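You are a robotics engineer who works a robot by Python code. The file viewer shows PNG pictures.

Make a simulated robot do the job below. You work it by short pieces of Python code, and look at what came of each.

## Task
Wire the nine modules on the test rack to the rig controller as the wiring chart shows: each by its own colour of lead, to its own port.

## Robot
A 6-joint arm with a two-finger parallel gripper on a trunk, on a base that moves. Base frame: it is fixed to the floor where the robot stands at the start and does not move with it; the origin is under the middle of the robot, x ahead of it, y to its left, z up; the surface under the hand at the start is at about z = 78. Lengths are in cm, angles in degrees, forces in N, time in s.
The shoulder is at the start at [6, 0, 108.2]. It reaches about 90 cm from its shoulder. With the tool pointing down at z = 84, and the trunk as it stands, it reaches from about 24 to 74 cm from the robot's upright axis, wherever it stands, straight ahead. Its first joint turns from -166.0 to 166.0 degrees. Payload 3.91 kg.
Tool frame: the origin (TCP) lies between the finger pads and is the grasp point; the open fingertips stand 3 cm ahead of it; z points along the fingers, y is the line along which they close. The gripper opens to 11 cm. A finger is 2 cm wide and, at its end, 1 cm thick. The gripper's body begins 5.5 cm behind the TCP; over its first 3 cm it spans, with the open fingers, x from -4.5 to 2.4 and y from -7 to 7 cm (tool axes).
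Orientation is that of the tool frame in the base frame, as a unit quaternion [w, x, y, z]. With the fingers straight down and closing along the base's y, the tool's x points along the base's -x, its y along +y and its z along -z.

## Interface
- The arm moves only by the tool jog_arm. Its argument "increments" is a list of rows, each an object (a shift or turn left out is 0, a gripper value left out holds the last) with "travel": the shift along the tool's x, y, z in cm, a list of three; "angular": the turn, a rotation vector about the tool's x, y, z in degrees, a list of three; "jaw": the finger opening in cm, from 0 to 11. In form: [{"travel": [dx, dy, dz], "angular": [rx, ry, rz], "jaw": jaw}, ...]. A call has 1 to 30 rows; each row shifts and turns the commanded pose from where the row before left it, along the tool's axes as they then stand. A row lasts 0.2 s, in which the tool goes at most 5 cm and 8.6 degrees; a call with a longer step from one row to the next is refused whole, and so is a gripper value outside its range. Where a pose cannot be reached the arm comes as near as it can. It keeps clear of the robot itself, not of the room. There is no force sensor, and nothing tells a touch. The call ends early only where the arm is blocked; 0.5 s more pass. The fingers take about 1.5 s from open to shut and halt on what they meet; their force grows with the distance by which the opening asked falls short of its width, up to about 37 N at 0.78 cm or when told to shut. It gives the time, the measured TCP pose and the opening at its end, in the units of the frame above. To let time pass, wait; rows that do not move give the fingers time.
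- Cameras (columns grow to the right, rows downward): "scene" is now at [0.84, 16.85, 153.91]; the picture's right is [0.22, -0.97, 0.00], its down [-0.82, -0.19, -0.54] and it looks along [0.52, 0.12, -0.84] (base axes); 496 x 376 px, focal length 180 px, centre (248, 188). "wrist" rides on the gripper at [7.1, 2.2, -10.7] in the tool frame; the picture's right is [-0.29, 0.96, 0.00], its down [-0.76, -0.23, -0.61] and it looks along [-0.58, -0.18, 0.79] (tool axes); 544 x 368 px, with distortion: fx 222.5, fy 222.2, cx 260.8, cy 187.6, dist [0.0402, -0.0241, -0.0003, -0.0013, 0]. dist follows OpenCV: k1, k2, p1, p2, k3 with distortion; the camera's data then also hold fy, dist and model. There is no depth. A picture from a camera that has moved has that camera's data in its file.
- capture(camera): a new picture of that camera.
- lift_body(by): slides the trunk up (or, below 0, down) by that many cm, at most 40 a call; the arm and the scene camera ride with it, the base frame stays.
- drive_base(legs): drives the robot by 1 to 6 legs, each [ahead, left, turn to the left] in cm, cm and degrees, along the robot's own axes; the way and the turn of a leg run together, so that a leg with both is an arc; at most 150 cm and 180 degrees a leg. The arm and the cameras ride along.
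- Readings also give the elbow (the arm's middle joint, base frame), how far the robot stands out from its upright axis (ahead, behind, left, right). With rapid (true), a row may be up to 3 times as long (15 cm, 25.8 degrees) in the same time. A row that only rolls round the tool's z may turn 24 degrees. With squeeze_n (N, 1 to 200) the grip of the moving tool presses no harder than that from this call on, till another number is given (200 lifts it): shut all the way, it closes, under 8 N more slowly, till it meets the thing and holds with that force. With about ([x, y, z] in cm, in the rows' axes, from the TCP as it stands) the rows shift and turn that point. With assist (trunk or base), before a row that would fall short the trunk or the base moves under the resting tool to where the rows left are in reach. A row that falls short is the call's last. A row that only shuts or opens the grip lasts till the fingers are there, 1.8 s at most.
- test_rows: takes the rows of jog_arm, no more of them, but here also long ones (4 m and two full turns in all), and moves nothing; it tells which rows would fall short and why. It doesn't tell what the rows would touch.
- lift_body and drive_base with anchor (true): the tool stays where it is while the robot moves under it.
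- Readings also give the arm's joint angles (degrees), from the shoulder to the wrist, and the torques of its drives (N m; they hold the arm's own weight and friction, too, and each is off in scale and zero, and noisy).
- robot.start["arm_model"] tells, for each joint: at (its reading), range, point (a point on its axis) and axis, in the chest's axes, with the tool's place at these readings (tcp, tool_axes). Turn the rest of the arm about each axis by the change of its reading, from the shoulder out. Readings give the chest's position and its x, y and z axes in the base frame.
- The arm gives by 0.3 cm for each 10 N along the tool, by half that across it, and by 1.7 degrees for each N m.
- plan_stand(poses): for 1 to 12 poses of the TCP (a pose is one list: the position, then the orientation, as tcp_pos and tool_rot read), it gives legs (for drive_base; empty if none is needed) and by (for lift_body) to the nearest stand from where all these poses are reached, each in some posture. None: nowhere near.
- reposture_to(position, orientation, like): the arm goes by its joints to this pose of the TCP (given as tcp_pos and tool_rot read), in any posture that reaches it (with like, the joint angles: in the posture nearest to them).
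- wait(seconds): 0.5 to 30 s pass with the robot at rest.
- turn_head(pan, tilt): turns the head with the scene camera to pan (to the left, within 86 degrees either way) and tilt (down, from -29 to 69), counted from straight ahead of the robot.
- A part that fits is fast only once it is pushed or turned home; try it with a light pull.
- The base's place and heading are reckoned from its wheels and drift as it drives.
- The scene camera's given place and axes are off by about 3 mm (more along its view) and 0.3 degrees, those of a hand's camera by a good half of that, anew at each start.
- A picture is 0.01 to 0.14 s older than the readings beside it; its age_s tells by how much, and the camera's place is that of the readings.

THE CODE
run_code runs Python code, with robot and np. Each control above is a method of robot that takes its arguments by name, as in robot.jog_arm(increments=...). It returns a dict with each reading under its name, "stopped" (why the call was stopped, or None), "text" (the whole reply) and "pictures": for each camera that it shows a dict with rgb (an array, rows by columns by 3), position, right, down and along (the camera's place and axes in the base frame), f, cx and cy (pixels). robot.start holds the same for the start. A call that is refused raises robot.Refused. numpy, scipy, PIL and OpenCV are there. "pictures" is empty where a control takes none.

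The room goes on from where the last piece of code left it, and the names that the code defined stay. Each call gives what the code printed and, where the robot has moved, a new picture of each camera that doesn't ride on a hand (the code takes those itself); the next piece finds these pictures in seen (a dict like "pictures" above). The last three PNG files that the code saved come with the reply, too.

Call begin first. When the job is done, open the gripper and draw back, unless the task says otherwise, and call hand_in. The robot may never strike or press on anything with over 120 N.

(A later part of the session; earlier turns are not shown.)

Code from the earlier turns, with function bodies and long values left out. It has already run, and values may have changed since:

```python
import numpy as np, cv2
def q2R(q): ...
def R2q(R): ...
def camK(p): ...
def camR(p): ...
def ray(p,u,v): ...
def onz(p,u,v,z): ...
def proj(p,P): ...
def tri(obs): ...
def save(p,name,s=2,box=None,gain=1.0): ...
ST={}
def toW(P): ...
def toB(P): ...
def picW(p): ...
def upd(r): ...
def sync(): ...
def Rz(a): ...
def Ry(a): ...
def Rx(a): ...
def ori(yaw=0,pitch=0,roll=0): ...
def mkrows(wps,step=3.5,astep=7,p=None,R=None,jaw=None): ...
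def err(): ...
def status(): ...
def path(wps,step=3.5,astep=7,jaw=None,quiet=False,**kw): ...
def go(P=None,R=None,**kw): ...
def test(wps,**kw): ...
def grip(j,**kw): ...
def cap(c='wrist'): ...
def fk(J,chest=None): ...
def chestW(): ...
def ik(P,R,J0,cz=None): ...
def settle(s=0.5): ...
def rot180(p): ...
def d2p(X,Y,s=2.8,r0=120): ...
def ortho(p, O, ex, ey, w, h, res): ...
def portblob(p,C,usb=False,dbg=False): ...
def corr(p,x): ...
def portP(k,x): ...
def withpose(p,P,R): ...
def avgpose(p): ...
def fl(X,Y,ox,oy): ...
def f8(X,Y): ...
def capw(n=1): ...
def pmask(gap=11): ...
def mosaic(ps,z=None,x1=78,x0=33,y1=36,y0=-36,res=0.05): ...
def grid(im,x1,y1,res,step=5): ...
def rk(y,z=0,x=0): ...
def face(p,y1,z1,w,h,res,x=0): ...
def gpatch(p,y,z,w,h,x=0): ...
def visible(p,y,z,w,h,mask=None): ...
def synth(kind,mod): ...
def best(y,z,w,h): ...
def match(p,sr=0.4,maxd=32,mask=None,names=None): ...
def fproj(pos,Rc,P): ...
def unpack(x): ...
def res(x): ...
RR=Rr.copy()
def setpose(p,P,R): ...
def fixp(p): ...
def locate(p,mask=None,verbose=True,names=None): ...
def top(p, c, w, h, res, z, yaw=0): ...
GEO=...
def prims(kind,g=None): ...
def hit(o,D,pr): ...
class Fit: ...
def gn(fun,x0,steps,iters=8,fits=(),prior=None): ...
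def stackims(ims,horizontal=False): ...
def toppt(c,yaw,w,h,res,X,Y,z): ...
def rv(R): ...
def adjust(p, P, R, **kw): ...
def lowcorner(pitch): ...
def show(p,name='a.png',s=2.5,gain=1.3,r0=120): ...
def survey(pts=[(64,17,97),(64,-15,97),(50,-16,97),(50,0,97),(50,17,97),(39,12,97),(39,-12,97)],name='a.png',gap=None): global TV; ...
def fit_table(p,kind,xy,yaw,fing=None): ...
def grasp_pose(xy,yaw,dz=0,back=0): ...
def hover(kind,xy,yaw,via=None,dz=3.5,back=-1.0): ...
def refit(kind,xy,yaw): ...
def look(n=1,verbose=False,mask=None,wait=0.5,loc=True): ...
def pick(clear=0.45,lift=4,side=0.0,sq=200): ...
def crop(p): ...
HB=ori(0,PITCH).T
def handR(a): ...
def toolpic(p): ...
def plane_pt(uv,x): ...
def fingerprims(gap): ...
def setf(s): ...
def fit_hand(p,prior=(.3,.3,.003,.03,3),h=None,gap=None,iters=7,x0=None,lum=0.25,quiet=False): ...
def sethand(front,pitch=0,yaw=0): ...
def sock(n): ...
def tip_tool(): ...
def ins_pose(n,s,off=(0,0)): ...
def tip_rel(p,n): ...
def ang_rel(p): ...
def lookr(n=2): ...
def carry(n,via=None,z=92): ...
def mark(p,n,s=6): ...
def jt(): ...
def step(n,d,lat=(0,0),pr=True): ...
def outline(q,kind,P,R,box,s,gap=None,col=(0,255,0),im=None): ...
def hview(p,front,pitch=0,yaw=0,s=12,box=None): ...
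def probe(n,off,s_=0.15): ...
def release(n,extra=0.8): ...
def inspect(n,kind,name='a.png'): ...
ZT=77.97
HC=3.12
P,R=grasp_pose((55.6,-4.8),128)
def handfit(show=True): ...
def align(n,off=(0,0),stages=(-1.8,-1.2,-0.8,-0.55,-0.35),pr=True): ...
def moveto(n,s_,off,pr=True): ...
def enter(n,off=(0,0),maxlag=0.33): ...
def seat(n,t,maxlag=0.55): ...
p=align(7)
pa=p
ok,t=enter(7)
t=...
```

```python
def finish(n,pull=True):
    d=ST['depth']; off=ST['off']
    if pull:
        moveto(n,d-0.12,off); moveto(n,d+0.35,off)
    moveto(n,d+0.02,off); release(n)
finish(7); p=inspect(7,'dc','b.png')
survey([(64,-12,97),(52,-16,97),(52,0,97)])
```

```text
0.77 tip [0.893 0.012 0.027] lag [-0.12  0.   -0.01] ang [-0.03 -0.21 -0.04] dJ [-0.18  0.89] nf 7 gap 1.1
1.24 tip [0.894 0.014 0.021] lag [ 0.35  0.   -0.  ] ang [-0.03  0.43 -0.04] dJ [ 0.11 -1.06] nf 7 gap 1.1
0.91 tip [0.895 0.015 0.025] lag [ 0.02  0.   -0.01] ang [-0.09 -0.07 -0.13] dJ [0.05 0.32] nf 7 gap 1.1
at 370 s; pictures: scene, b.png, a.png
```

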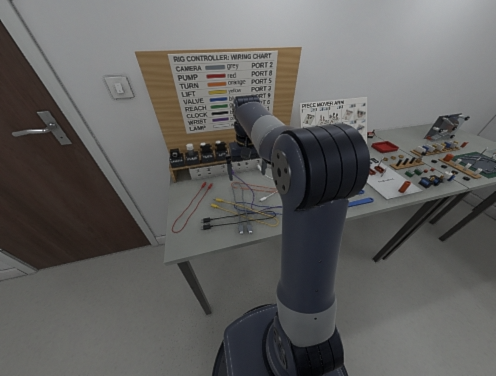

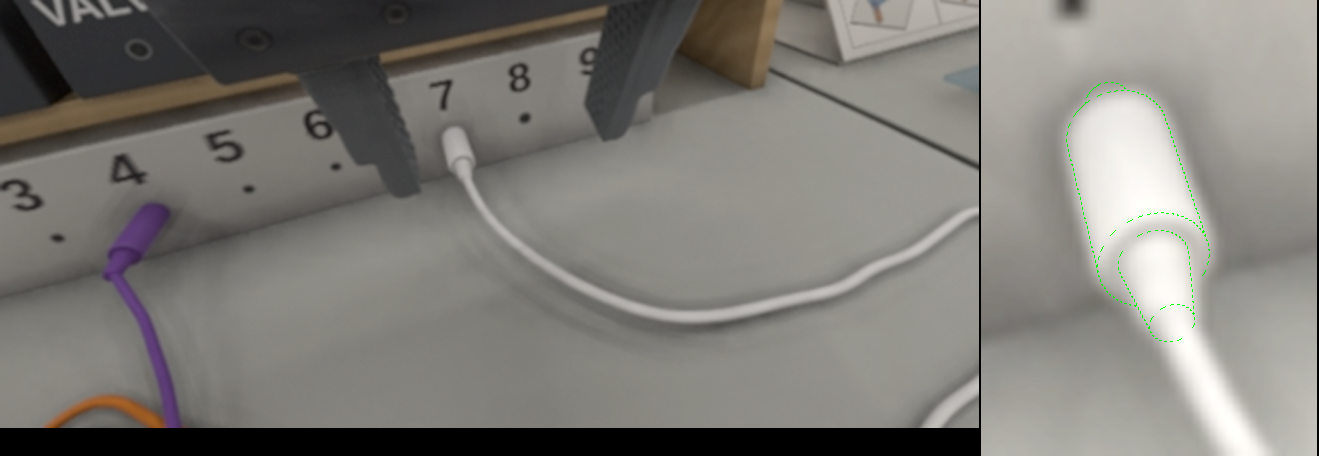

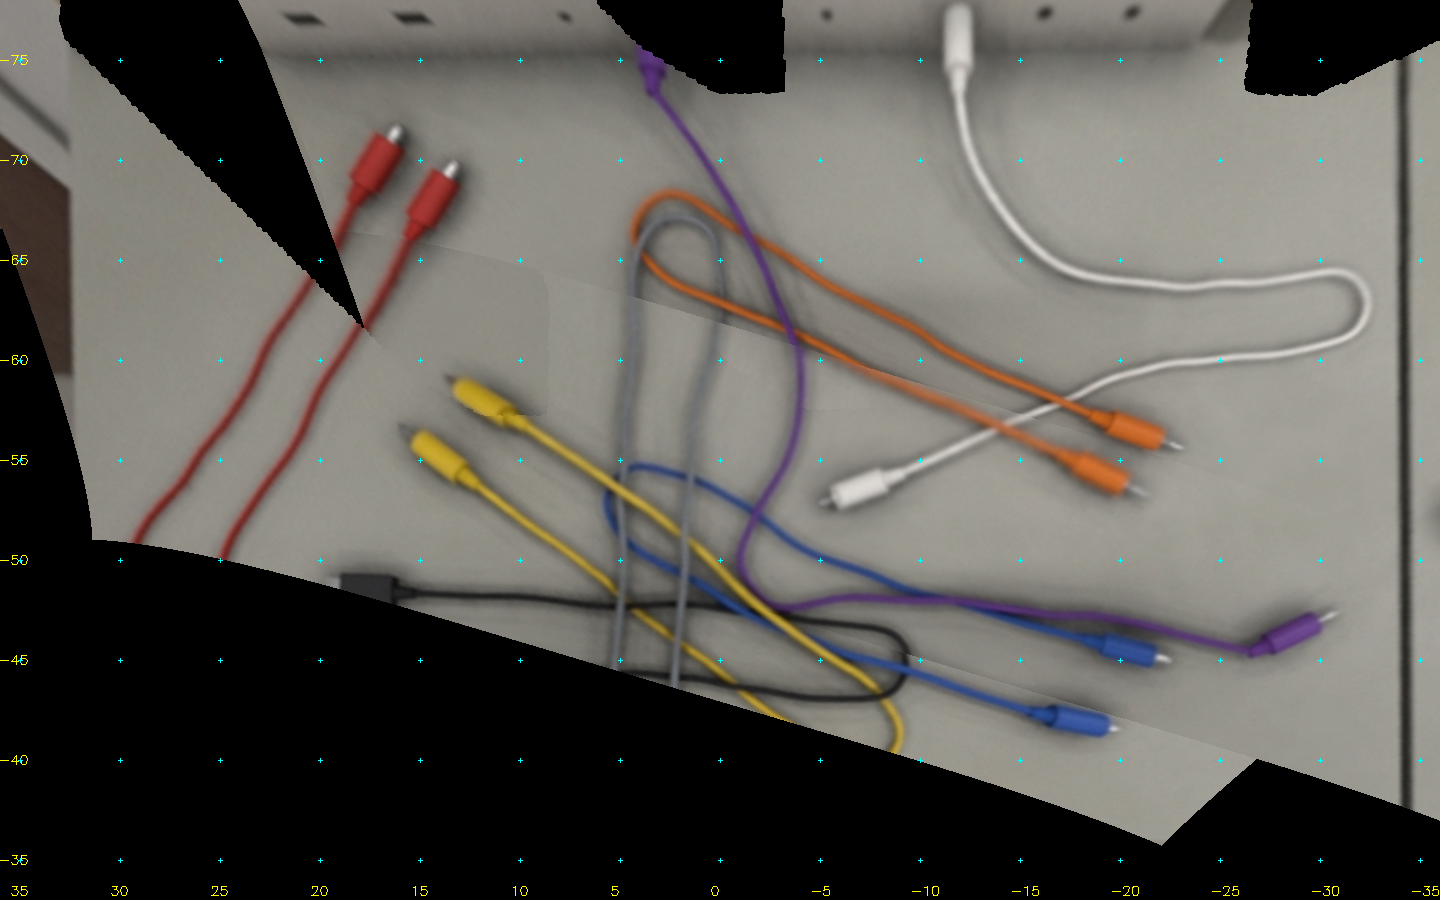

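```python
P,R=grasp_pose((56.1,-22.1),-107); print(ik(P,R,[0,40,0,60,-30,90,120]))
via=[([54,-15,94],ori(-55,15))]
test(via+[(P+[0,0,7],R),(P,R)])
x=hover('jack',(56.1,-22.1),-107,via=via)
```

```text
(array([ 10.2,  46.6,   0. ,  64.4, -30.9,  75.1, 106.3]), 0.0)
every row is in reach
few features 0
plug [  55.94  -21.64 -111.05] sd 4.8 J [11.0, 44.6, 0.0, 61.8, -30.4, 78.6, 103.2]
at 376 s; pictures: scene, a.png
```

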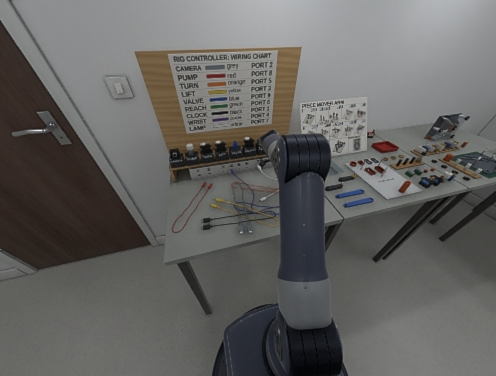

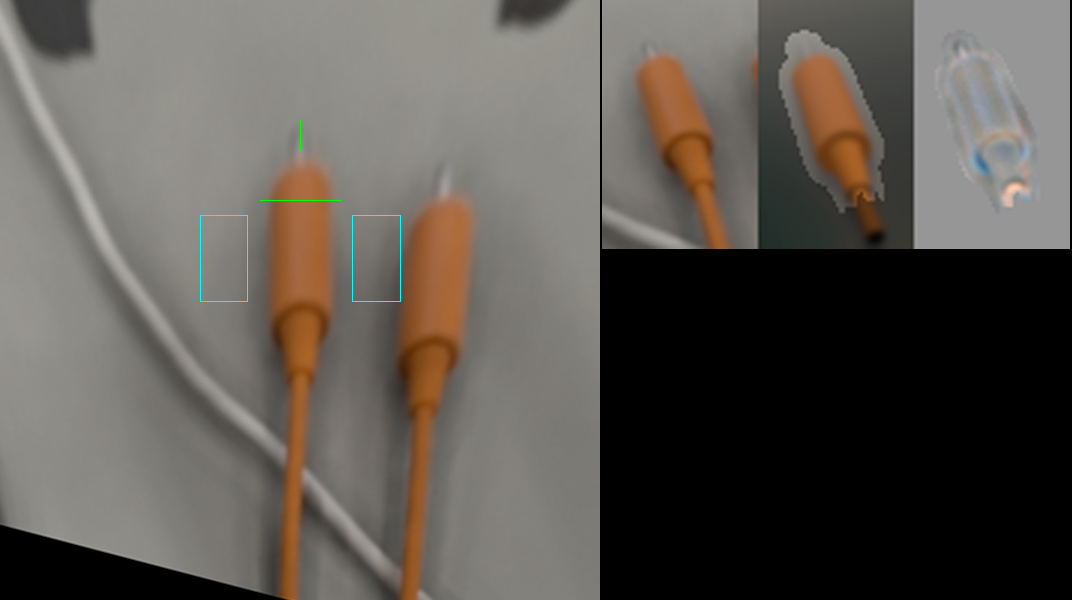

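```python
def handfit(show=True,lum=.4):
    p0,p1,p2=ST['pk']; h=ST['hand']; print('z over contact',[float((q['tcp'][2]-ZT-HC).round(2)) for q in (p0,p1)], 'pred front',(HB.T@h['P0']).round(3),h['a0'].round(2))
    o=[fit_hand(p1,(.3,.3,.003,.03,1),lum=lum),fit_hand(p2,(.3,.3,.003,3,1),lum=lum)]
    fr=HB.T@h['P0']
    if show: save(stackims([hview(q,fr,h['a0'][1],0,s=11,box=(234,124,278,186)) for q in (p0,p1,p2)],True),'b.png',1)
    return o
pick(clear=0.3,side=0.05); o=handfit()
```

```text
down [-0.1   0.03 -0.01] [-0.37 -0.33 -0.42]
gap 1.09
pred [-0.84  0.03  3.38] dpitch -0.24 gap 1.09
z over contact [-0.01, -0.0] pred front [ 2.418  0.03  -2.51 ] [ 0.   -0.24  0.  ]
hand dx [-0.074 -0.028  0.    -0.001 -0.06 ] front [ 2.344  0.002 -2.51 ] tip [ 3.694  0.    -2.504] sd 4.19
hand dx [ 0.202 -0.026 -0.    -2.547  0.562] front [ 2.62   0.004 -2.51 ] tip [ 3.968  0.017 -2.445] sd 5.25
at 386 s; pictures: scene, a.png, b.png
```

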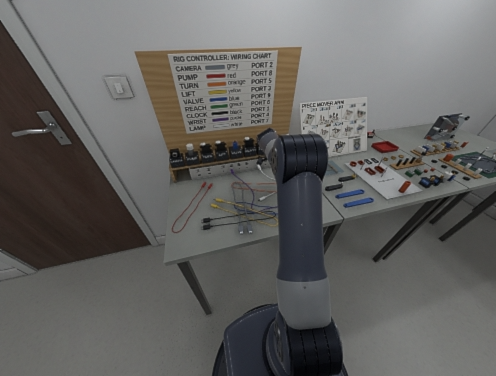

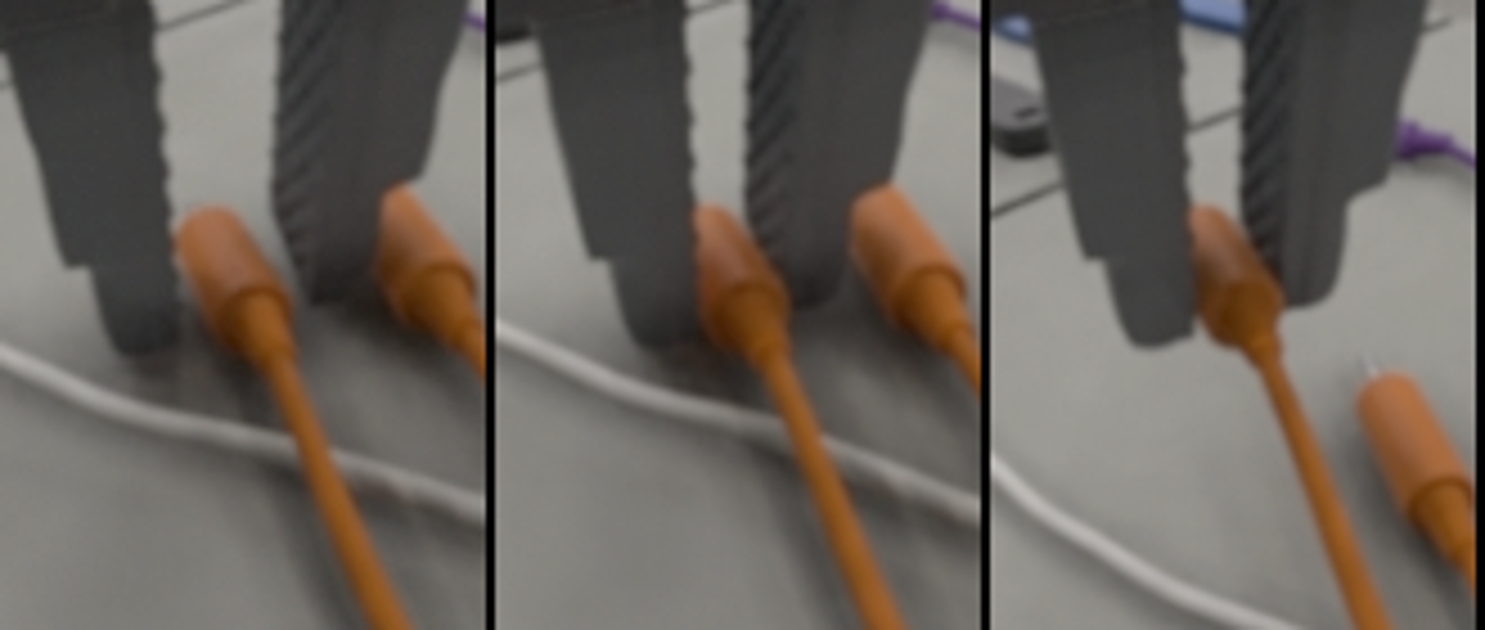

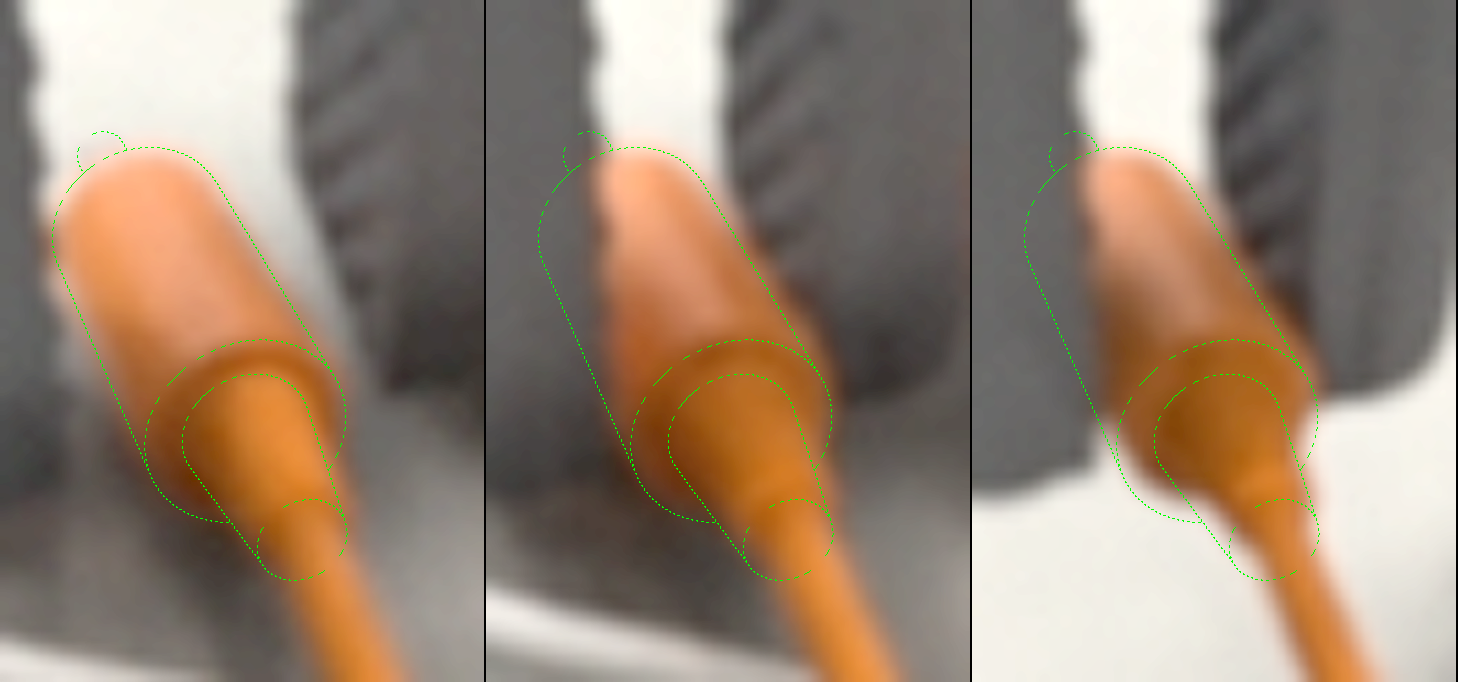

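```python
def insert(n,front,pitch=0,via=None,z=92,off=(0,0)):
    sethand(front,pitch); carry(n,via=via,z=z); pa=align(n,off); ST['pa']=pa
    ok,t=enter(n,off); print('entered',ok)
    if ok: t=seat(n,t)
    save(stackims([hview(q,front,pitch,s=10,box=(230,122,280,186)) for q in (ST['pk'][2],pa,ST['last'])],True),'b.png',1); show(ST['last'],s=2.2)
    return ok,t
ok,t=insert(5,[2.42,0.02,-2.54],-0.1,via=[([60,-16,90],ori(-55,30))],z=90)
```

```text
tip [-0.416  0.009 -0.015] ang [ 0.31 -0.24  0.22] nf 6 [0.004 0.009 0.004] scatter [0.031 0.01  0.018]
0.05 tip [0.055 0.01  0.031] lag [-0.01 -0.01 -0.03] ang [ 0.32 -0.22  0.23] dJ [0.05 0.02] nf 6 gap 1.09
0.21 tip [0.213 0.008 0.048] lag [-0.   -0.01 -0.05] ang [ 0.29 -0.17  0.18] dJ [ 0.07 -0.09] nf 9 gap 1.09
0.37 tip [0.259 0.002 0.051] lag [ 0.11 -0.   -0.05] ang [0.31 0.09 0.27] dJ [-0.08 -0.51] nf 6 gap 1.09
0.53 tip [0.369 0.006 0.046] lag [ 0.16 -0.01 -0.05] ang [ 0.28 -0.01  0.2 ] dJ [-0.08 -0.46] nf 9 gap 1.09
entered True
0.72 tip [0.596 0.006 0.049] lag [ 0.12  0.   -0.  ] ang [0.29 0.15 0.2 ] dJ [-0.1  -0.65] nf 9 gap 1.09
0.92 tip [0.745 0.005 0.052] lag [ 0.17  0.   -0.  ] ang [0.29 0.25 0.22] dJ [-0.04 -1.15] nf 9 gap 1.09
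1.12 tip [0.837 0.007 0.049] lag [ 0.28 -0.    0.  ] ang [0.31 0.45 0.24] dJ [-0.14 -1.83] nf 9 gap 1.09
1.32 tip [0.911 0.004 0.047] lag [0.41 0.   0.  ] ang [0.36 0.61 0.29] dJ [-0.15 -2.31] nf 9 gap 1.09
1.52 tip [1.258 0.004 0.039] lag [0.26 0.   0.01] ang [0.36 0.47 0.29] dJ [-0.24 -1.88] nf 8 gap 1.09
1.72 tip [1.32  0.004 0.035] lag [0.4  0.   0.01] ang [0.28 0.56 0.18] dJ [-0.02 -2.37] nf 8 gap 1.09
1.92 tip [1.321 0.009 0.03 ] lag [ 0.6  -0.    0.01] ang [0.27 0.88 0.13] dJ [ 0.04 -3.31] nf 8 gap 1.09
at 408 s; pictures: scene, b.png, a.png
```

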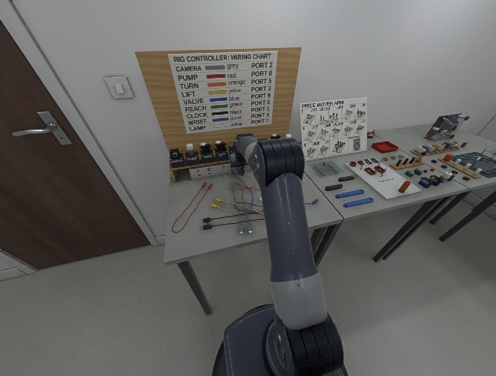

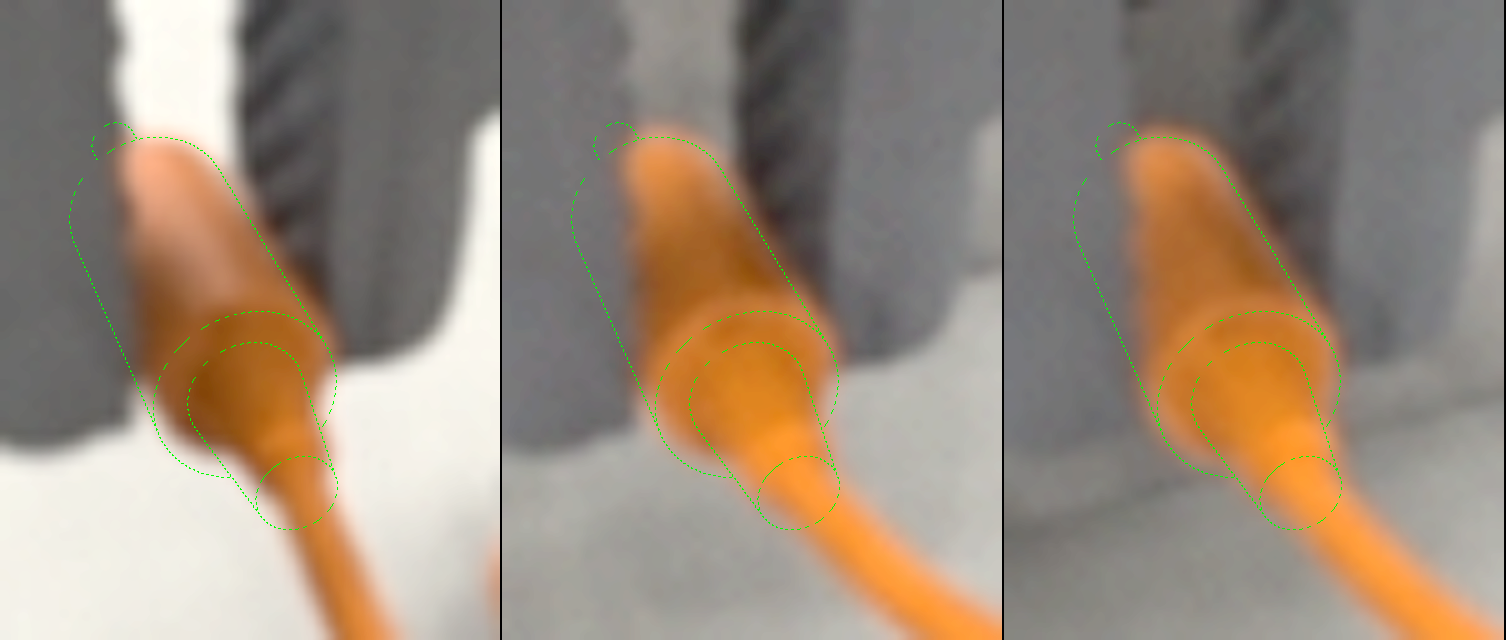

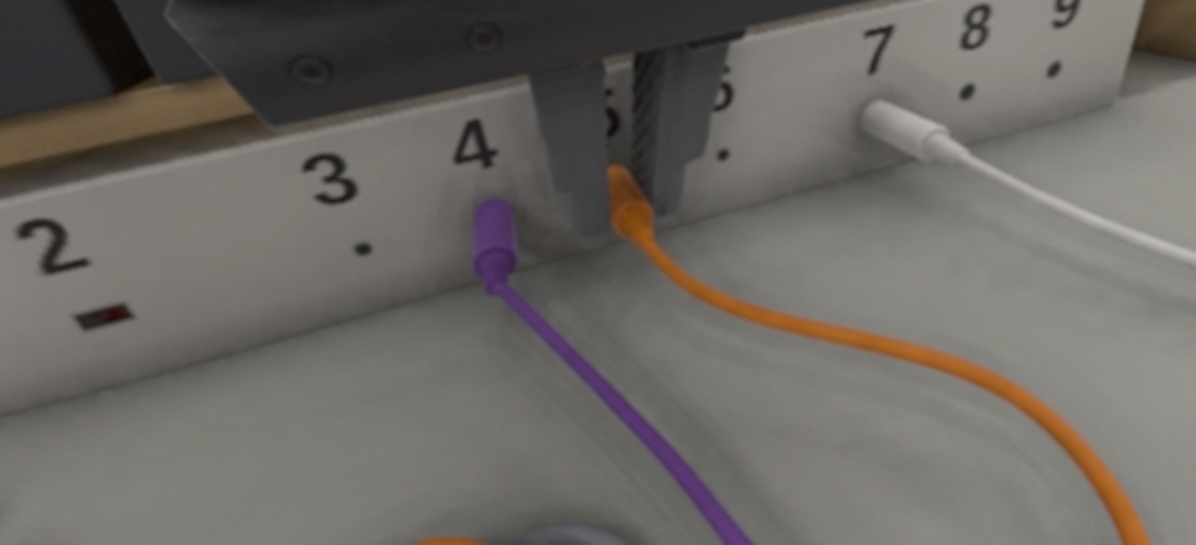

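```python
finish(5); p=inspect(5,'jack','b.png')
x=hover('jack',(58.4,12.4),58,via=[([58,5,92],ori(25,25))])
```

```text
1.2 tip [1.32  0.004 0.045] lag [-0.12  0.   -0.01] ang [ 0.28 -0.23  0.2 ] dJ [-0.09  0.42] nf 8 gap 1.09
1.67 tip [1.322 0.007 0.038] lag [ 0.35 -0.   -0.  ] ang [0.3  0.25 0.2 ] dJ [-0.08 -1.27] nf 8 gap 1.09
1.34 tip [1.319 0.004 0.041] lag [ 0.02  0.   -0.01] ang [ 0.3  -0.02  0.23] dJ [-0.16 -0.01] nf 7 gap 1.09
plug [58.31 12.59 57.89] sd 5.4 J [-4.0, 33.0, 0.0, 81.0, 30.9, 51.6, -70.5]
at 418 s; pictures: scene, b.png, a.png
```

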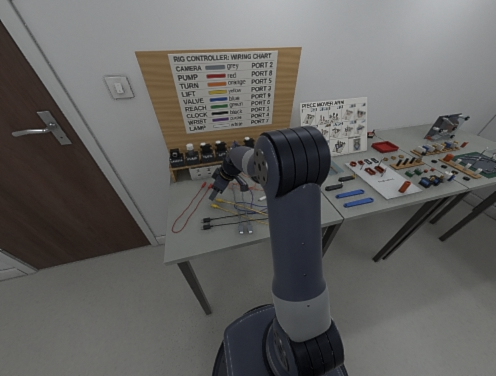

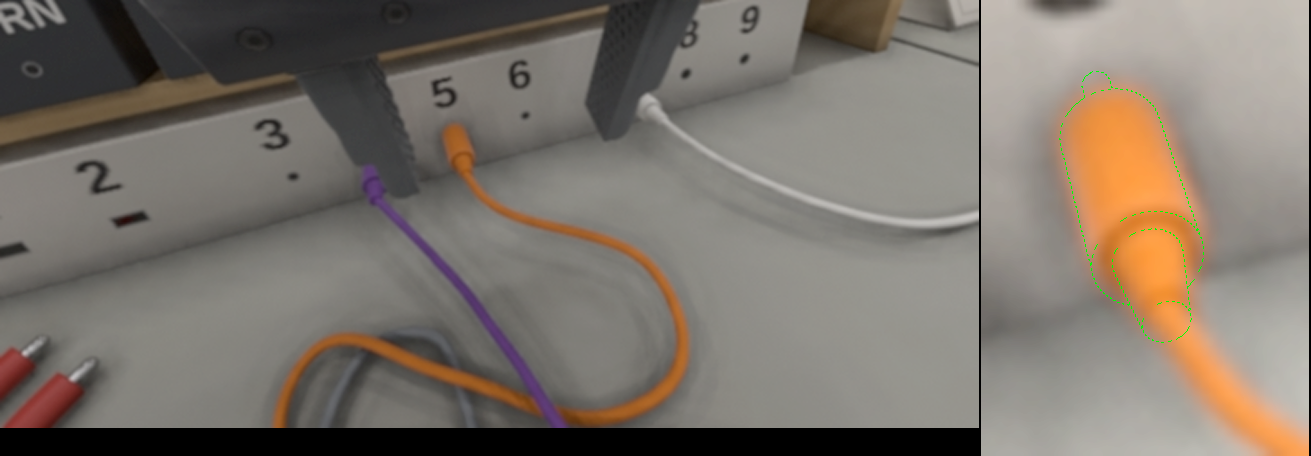

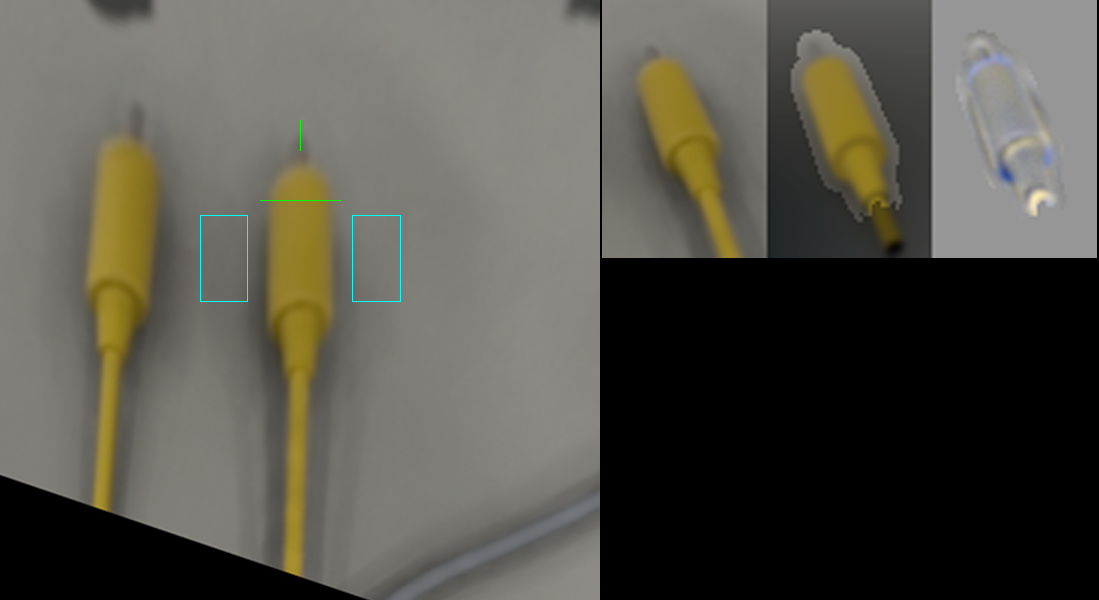

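```python
pick(clear=0.4,lift=3); o=handfit(show=False)
fr=HB.T@ST['hand']['P0']; assert 1.0<ST['gap']<1.2
def carry(n,via=None,z=92):
    P,R=ins_pose(n,-4)
    wps=[([ST['cp'][0],ST['cp'][1],max(z-4,ST['cp'][2])],None)]+(via or [])+[(np.r_[P[0]-3,P[1],max(z,P[2]+1.5)],R),(P,R)]
    path(wps,step=2,quiet=True)
ok,t=insert(3,[fr[0],0.02,-2.55],ST['hand']['a0'][1],z=85)
```

```text
down [-0.13 -0.05  0.09] [-0.25 -0.01 -0.15]
down [-0.1  -0.03  0.06]
gap 1.08
pred [-0.81  0.03  3.39] dpitch 0.16 gap 1.08
z over contact [0.06, 0.02] pred front [ 2.396  0.03  -2.527] [0.   0.16 0.  ]
hand dx [-0.12  -0.037  0.    -0.002  0.459] front [ 2.275 -0.007 -2.527] tip [ 3.625  0.004 -2.531] sd 4.5
hand dx [ 0.077 -0.051  0.    -1.107  0.035] front [ 2.473 -0.021 -2.527] tip [ 3.823 -0.02  -2.505] sd 5.3
tip [-0.339  0.04  -0.017] ang [-0.37  0.3  -0.17] nf 9 [0.004 0.006 0.003] scatter [0.013 0.024 0.031]
0.05 tip [ 0.067  0.101 -0.015] lag [-0.02 -0.1   0.02] ang [-0.37  0.26 -0.16] dJ [0.01 0.  ] nf 9 gap 1.08
0.21 tip [0.199 0.054 0.02 ] lag [ 0.01 -0.05 -0.02] ang [-0.39  0.25 -0.2 ] dJ [ 0.08 -0.09] nf 8 gap 1.08
0.37 tip [0.339 0.015 0.061] lag [ 0.03 -0.02 -0.06] ang [-0.44  0.11 -0.28] dJ [0.23 0.06] nf 9 gap 1.08
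0.53 tip [0.415 0.007 0.064] lag [ 0.12 -0.01 -0.06] ang [-0.4   0.18 -0.2 ] dJ [ 0.23 -0.23] nf 10 gap 1.08
entered True
0.76 tip [0.638 0.005 0.063] lag [0.13 0.   0.  ] ang [-0.37  0.2  -0.15] dJ [ 0.14 -0.37] nf 9 gap 1.08
0.96 tip [0.773 0.01  0.061] lag [ 0.19 -0.    0.  ] ang [-0.39  0.48 -0.18] dJ [ 0.09 -0.81] nf 11 gap 1.08
1.16 tip [0.861 0.007 0.059] lag [0.3 0.  0. ] ang [-0.38  0.7  -0.13] dJ [-0.08 -1.47] nf 11 gap 1.08
1.36 tip [0.933 0.008 0.057] lag [ 0.43 -0.    0.  ] ang [-0.35  0.81 -0.09] dJ [-0.17 -2.01] nf 11 gap 1.08
1.56 tip [1.012 0.006 0.055] lag [0.55 0.   0.  ] ang [-0.32  0.99 -0.05] dJ [-0.32 -2.71] nf 11 gap 1.08
at 449 s; pictures: scene, b.png, a.png
```

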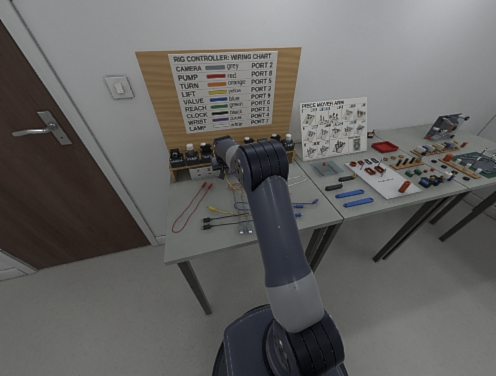

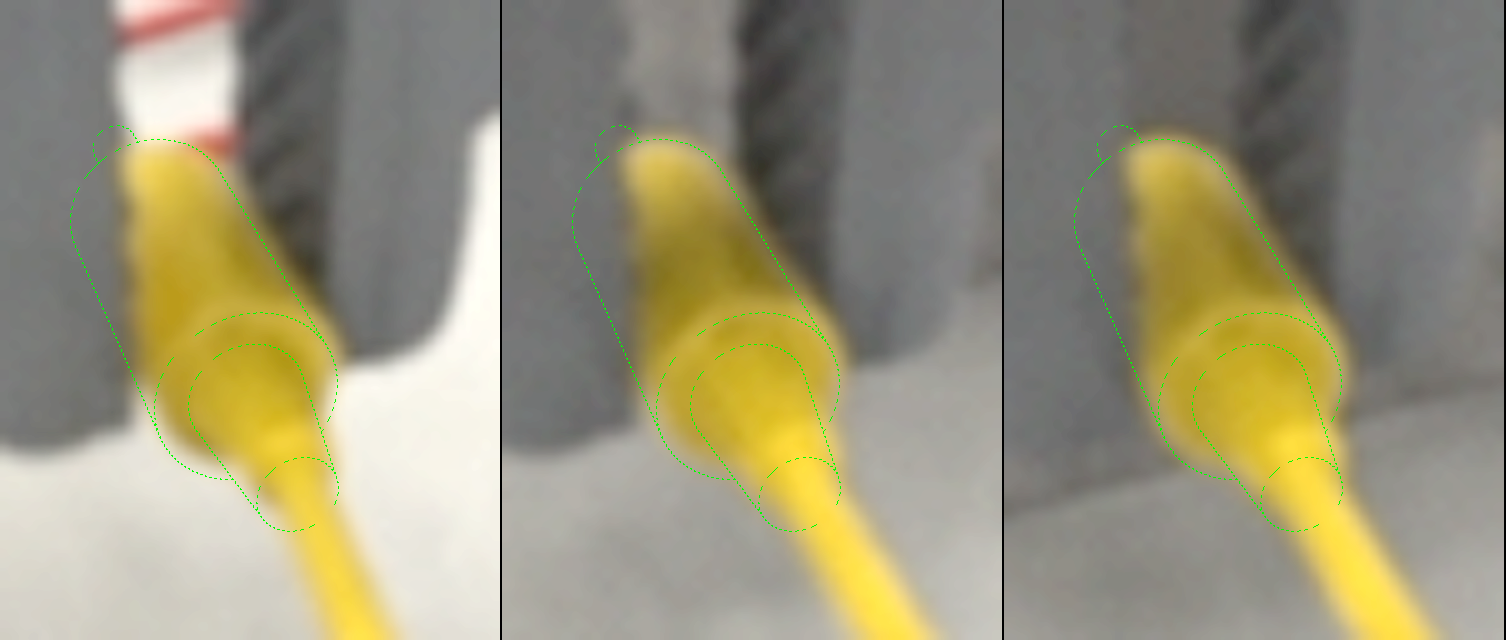

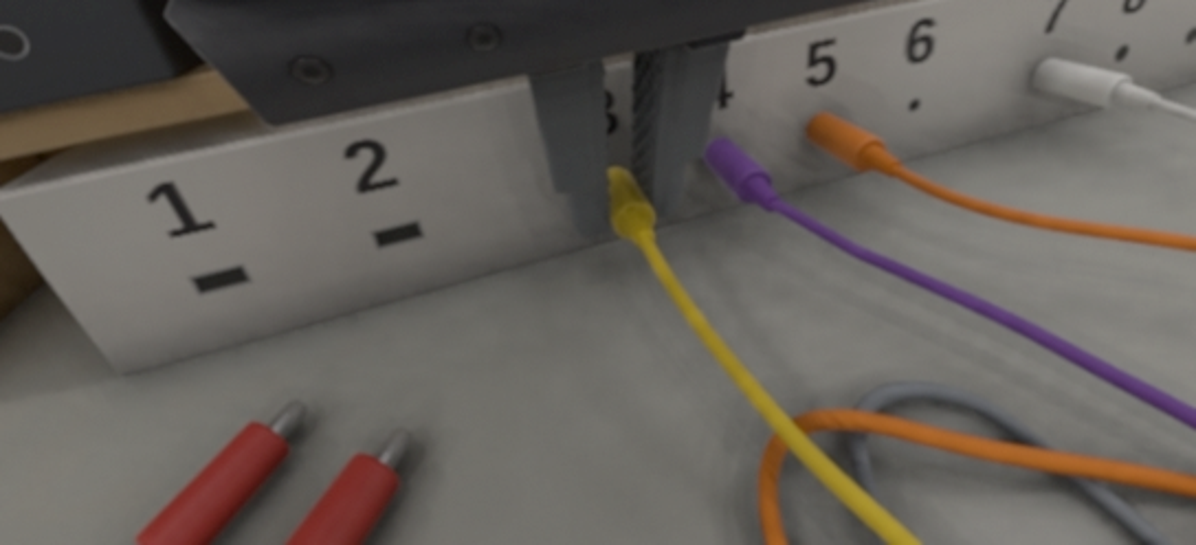

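```python
def seat(n,t,maxlag=0.8,s0=None):
    tl=GEO[ST['hand']['kind']]['tl']; off=t[1:].copy(); s_=t[0]+0.15 if s0 is None else s0; last=t[0]
    for i in range(14):
        s_+=0.2; p,t,lag,j=moveto(n,s_,off); off=0.5*(off+t[1:])
        if lag[0]>maxlag or (lag[0]>0.5 and t[0]-last<0.025 and t[0]>tl-0.2): break
        last=t[0]
    ST['off']=off; ST['depth']=t[0]; print('depth',t[0].round(2),'of',tl); return t
t=seat(3,t,s0=1.56)
if t[0]>1.2:
    finish(3); p=inspect(3,'jack','b.png'); survey()
```

```text
1.76 tip [1.272 0.009 0.043] lag [ 0.49 -0.    0.01] ang [-0.4   0.93 -0.15] dJ [-0.14 -2.43] nf 11 gap 1.08
1.96 tip [1.406 0.006 0.037] lag [0.55 0.   0.01] ang [-0.42  0.95 -0.17] dJ [-0.02 -2.48] nf 12 gap 1.08
2.16 tip [1.421 0.016 0.033] lag [ 0.74 -0.01  0.01] ang [-0.47  1.07  0.07] dJ [ 0.18 -3.62] nf 12 gap 1.08
depth 1.42 of 1.35
1.3 tip [1.417 0.014 0.05 ] lag [-0.12 -0.   -0.01] ang [-0.34 -0.1   0.22] dJ [0.33 0.56] nf 11 gap 1.08
1.77 tip [1.419 0.013 0.042] lag [ 0.35 -0.   -0.  ] ang [-0.4   0.55  0.15] dJ [ 0.23 -1.55] nf 11 gap 1.08
1.44 tip [1.419 0.014 0.044] lag [ 0.02 -0.   -0.01] ang [-0.4   0.14  0.15] dJ [ 0.37 -0.25] nf 11 gap 1.08
at 477 s; pictures: scene, b.png, a.png
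```

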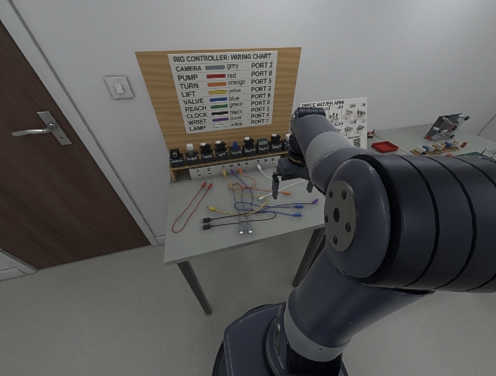

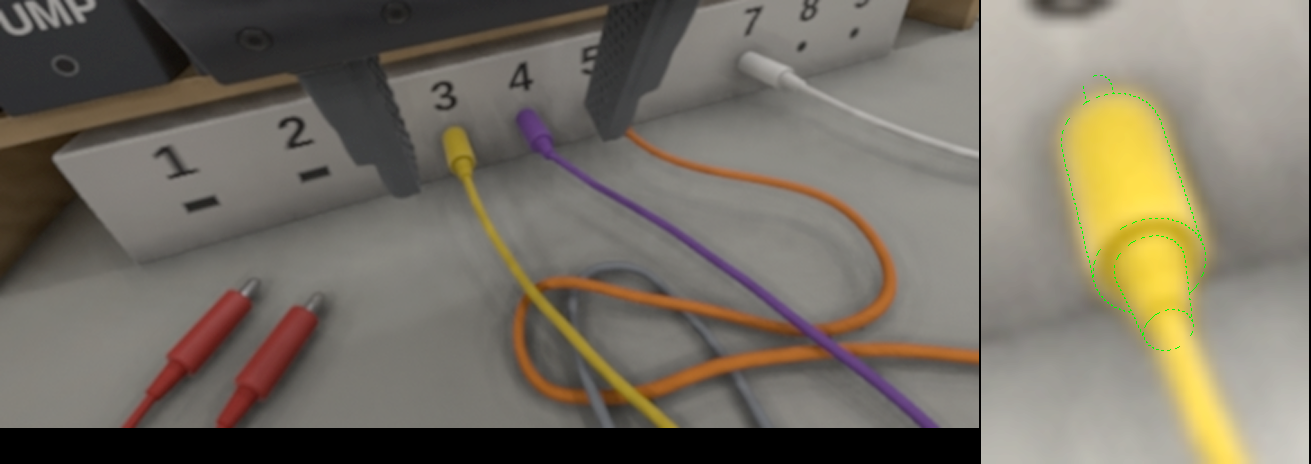

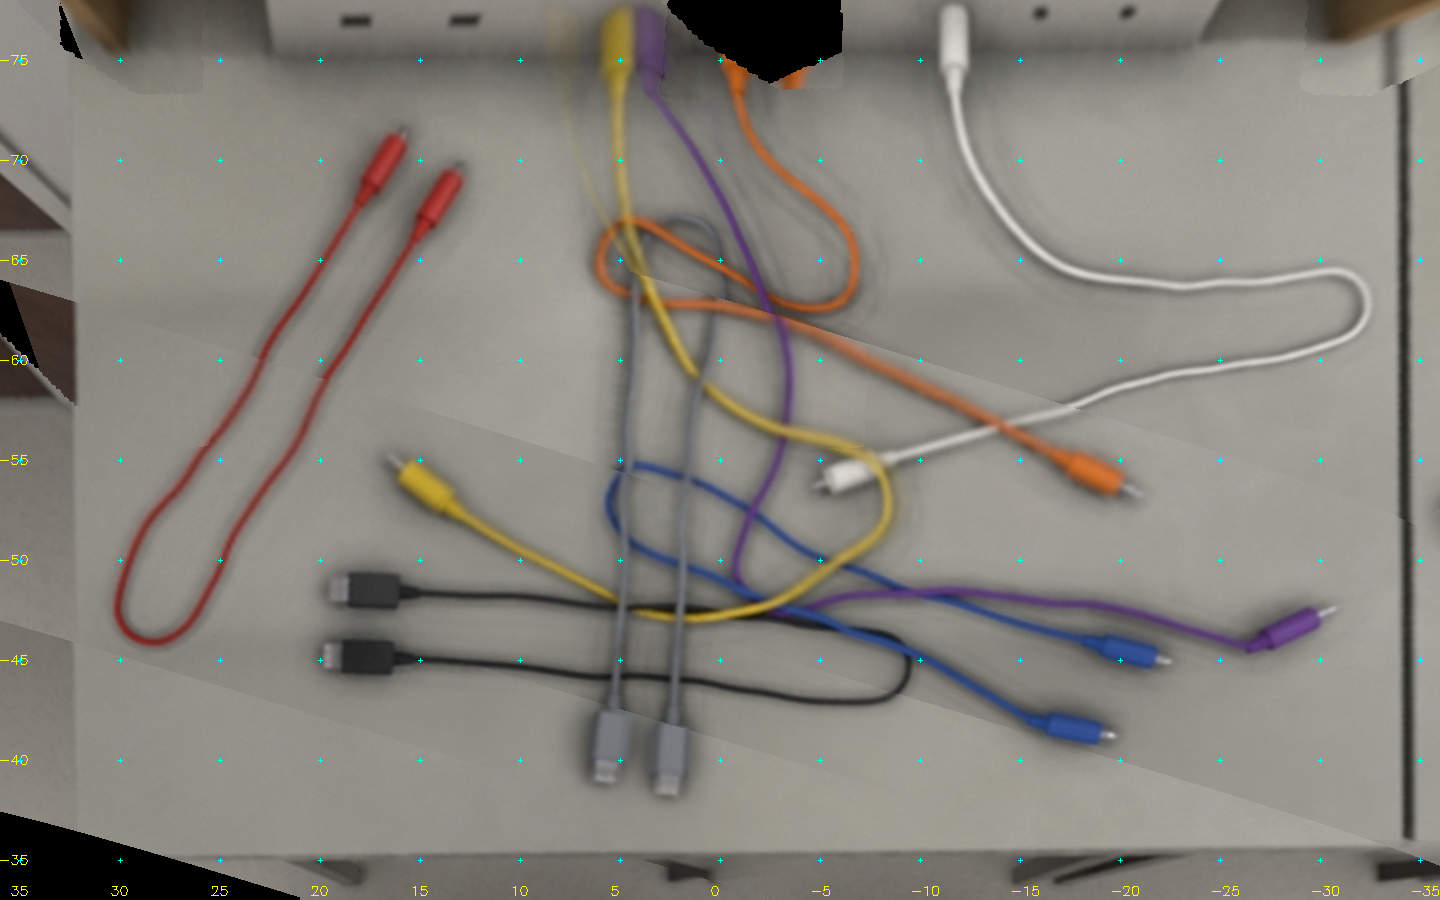

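```python
via=[([44,-15,94],ori(-50,15))]
P,R=grasp_pose((45.1,-21.7),-103); test(via+[(P+[0,0,7],R),(P,R)])
x=hover('dc',(45.1,-21.7),-103,via=via)
```

```text
every row is in reach
few features 0
plug [  45.04  -21.54 -105.01] sd 3.9 J [13.1, 28.5, 0.0, 88.3, -33.1, 66.9, 104.2]
at 484 s; pictures: scene, a.png
```

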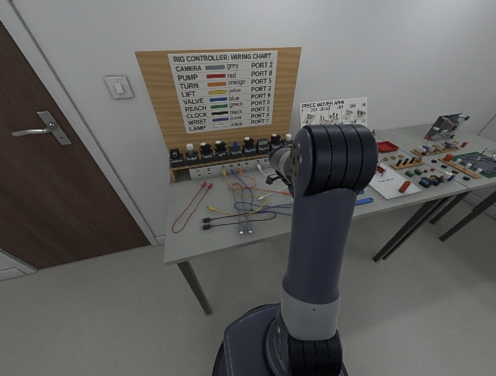

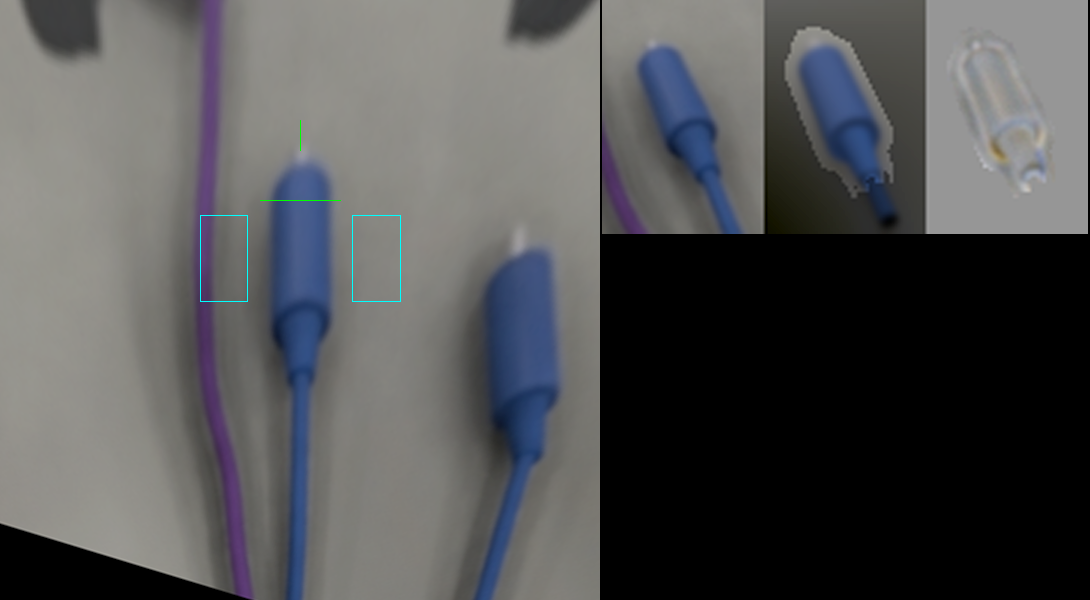

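```python
pick(clear=0.28,side=-0.08,lift=4); o=handfit(show=False)
fr=HB.T@ST['hand']['P0']; assert 1.0<ST['gap']<1.2 and abs(ST['pk'][1]['tcp'][2]-ZT-HC)<0.12
ok,t=insert(9,[fr[0],0.015,-2.57],ST['hand']['a0'][1],via=[([54,-16,91],ori(-50,30))],z=90)
```

```text
down [ 0.09 -0.05  0.04] [-0.04  0.04  0.04]
gap 1.07
pred [-0.66  0.03  3.29] dpitch 0.02 gap 1.07
z over contact [0.04, 0.04] pred front [ 2.214  0.03  -2.521] [0.   0.02 0.  ]
hand dx [-0.076 -0.006 -0.    -0.003  0.177] front [ 2.138  0.024 -2.521] tip [ 3.058  0.027 -2.521] sd 3.42
hand dx [-0.019 -0.013 -0.     1.095 -0.326] front [ 2.195  0.017 -2.521] tip [ 3.115  0.011 -2.539] sd 3.79
tip [-0.282  0.009 -0.041] ang [0.42 0.16 0.39] nf 3 [0.016 0.01  0.008] scatter [0.046 0.018 0.026]
0.05 tip [ 0.032  0.004 -0.011] lag [ 0.02 -0.    0.01] ang [0.47 0.25 0.4 ] dJ [-0.14 -0.34] nf 5 gap 1.07
0.21 tip [ 0.15   0.004 -0.009] lag [ 0.06 -0.    0.01] ang [0.45 0.32 0.41] dJ [-0.12 -0.52] nf 5 gap 1.07
0.37 tip [ 0.255  0.001 -0.01 ] lag [ 0.12 -0.    0.01] ang [0.59 0.4  0.53] dJ [-0.22 -1.24] nf 5 gap 1.07
0.53 tip [ 0.361  0.006 -0.015] lag [ 0.17 -0.01  0.02] ang [0.55 0.47 0.5 ] dJ [-0.06 -1.34] nf 5 gap 1.07
entered True
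0.71 tip [ 0.457  0.006 -0.014] lag [ 0.25  0.   -0.  ] ang [0.56 0.67 0.58] dJ [ 0.04 -1.63] nf 5 gap 1.07
0.91 tip [ 0.525  0.005 -0.013] lag [ 0.39  0.   -0.  ] ang [0.53 0.85 0.38] dJ [ 0.36 -2.1 ] nf 5 gap 1.07
1.11 tip [ 0.813  0.008 -0.016] lag [ 0.3 -0.   0. ] ang [0.54 0.78 0.37] dJ [ 0.21 -1.97] nf 5 gap 1.07
1.31 tip [ 0.825  0.009 -0.02 ] lag [ 0.49 -0.    0.01] ang [0.6  0.97 0.34] dJ [ 0.49 -2.69] nf 5 gap 1.07
1.51 tip [ 0.815  0.005 -0.013] lag [ 0.7  0.  -0. ] ang [0.68 1.37 0.28] dJ [ 0.57 -4.22] nf 4 gap 1.07
depth 0.82 of 0.92
at 514 s; pictures: scene, b.png, a.png
```

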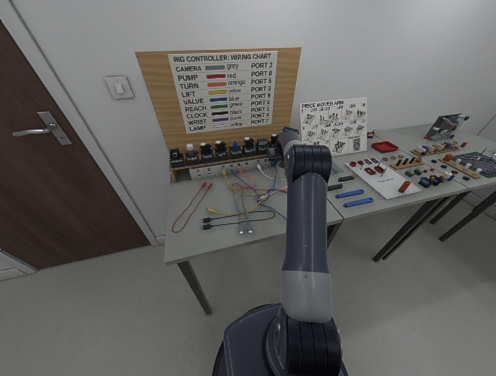

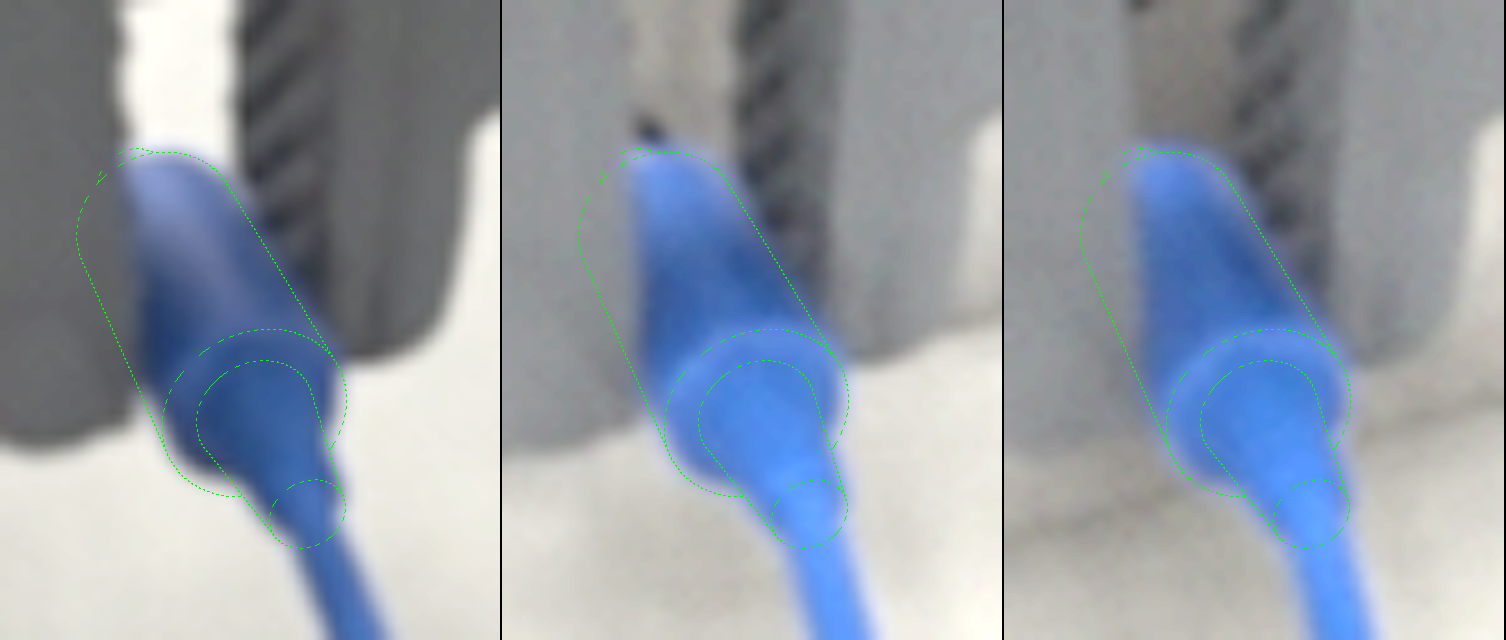

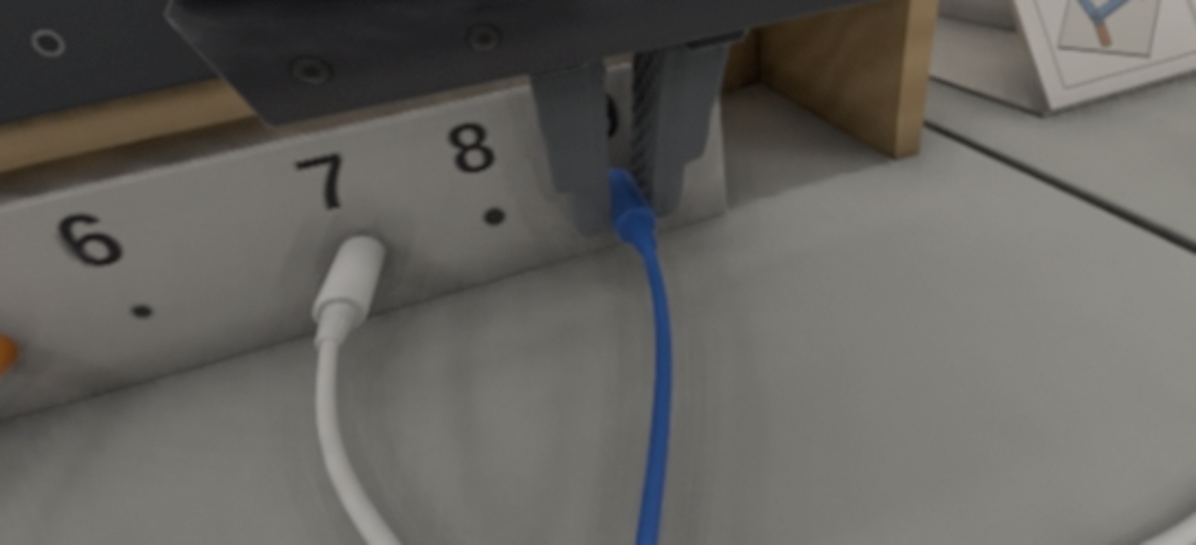

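```python
finish(9); p=inspect(9,'dc','b.png')
x=hover('dc',(70.9,16.1),-33,via=[([62,0,92],ori(-15,30))])
```

```text
0.7 tip [ 0.819  0.005 -0.011] lag [-0.12  0.   -0.  ] ang [0.51 0.29 0.38] dJ [-0.19 -0.55] nf 5 gap 1.07
1.17 tip [ 0.832  0.008 -0.018] lag [ 0.33 -0.    0.  ] ang [0.69 0.8  0.4 ] dJ [-0.01 -2.64] nf 5 gap 1.07
0.84 tip [ 0.821  0.008 -0.016] lag [ 0.01 -0.    0.  ] ang [0.57 0.37 0.44] dJ [-0.2  -1.09] nf 5 gap 1.07
plug [ 70.68  16.21 -32.43] sd 3.4 J [-22.4, 53.3, 0.0, 46.0, -27.3, 65.0, 63.5]
at 527 s; pictures: scene, b.png, a.png
```

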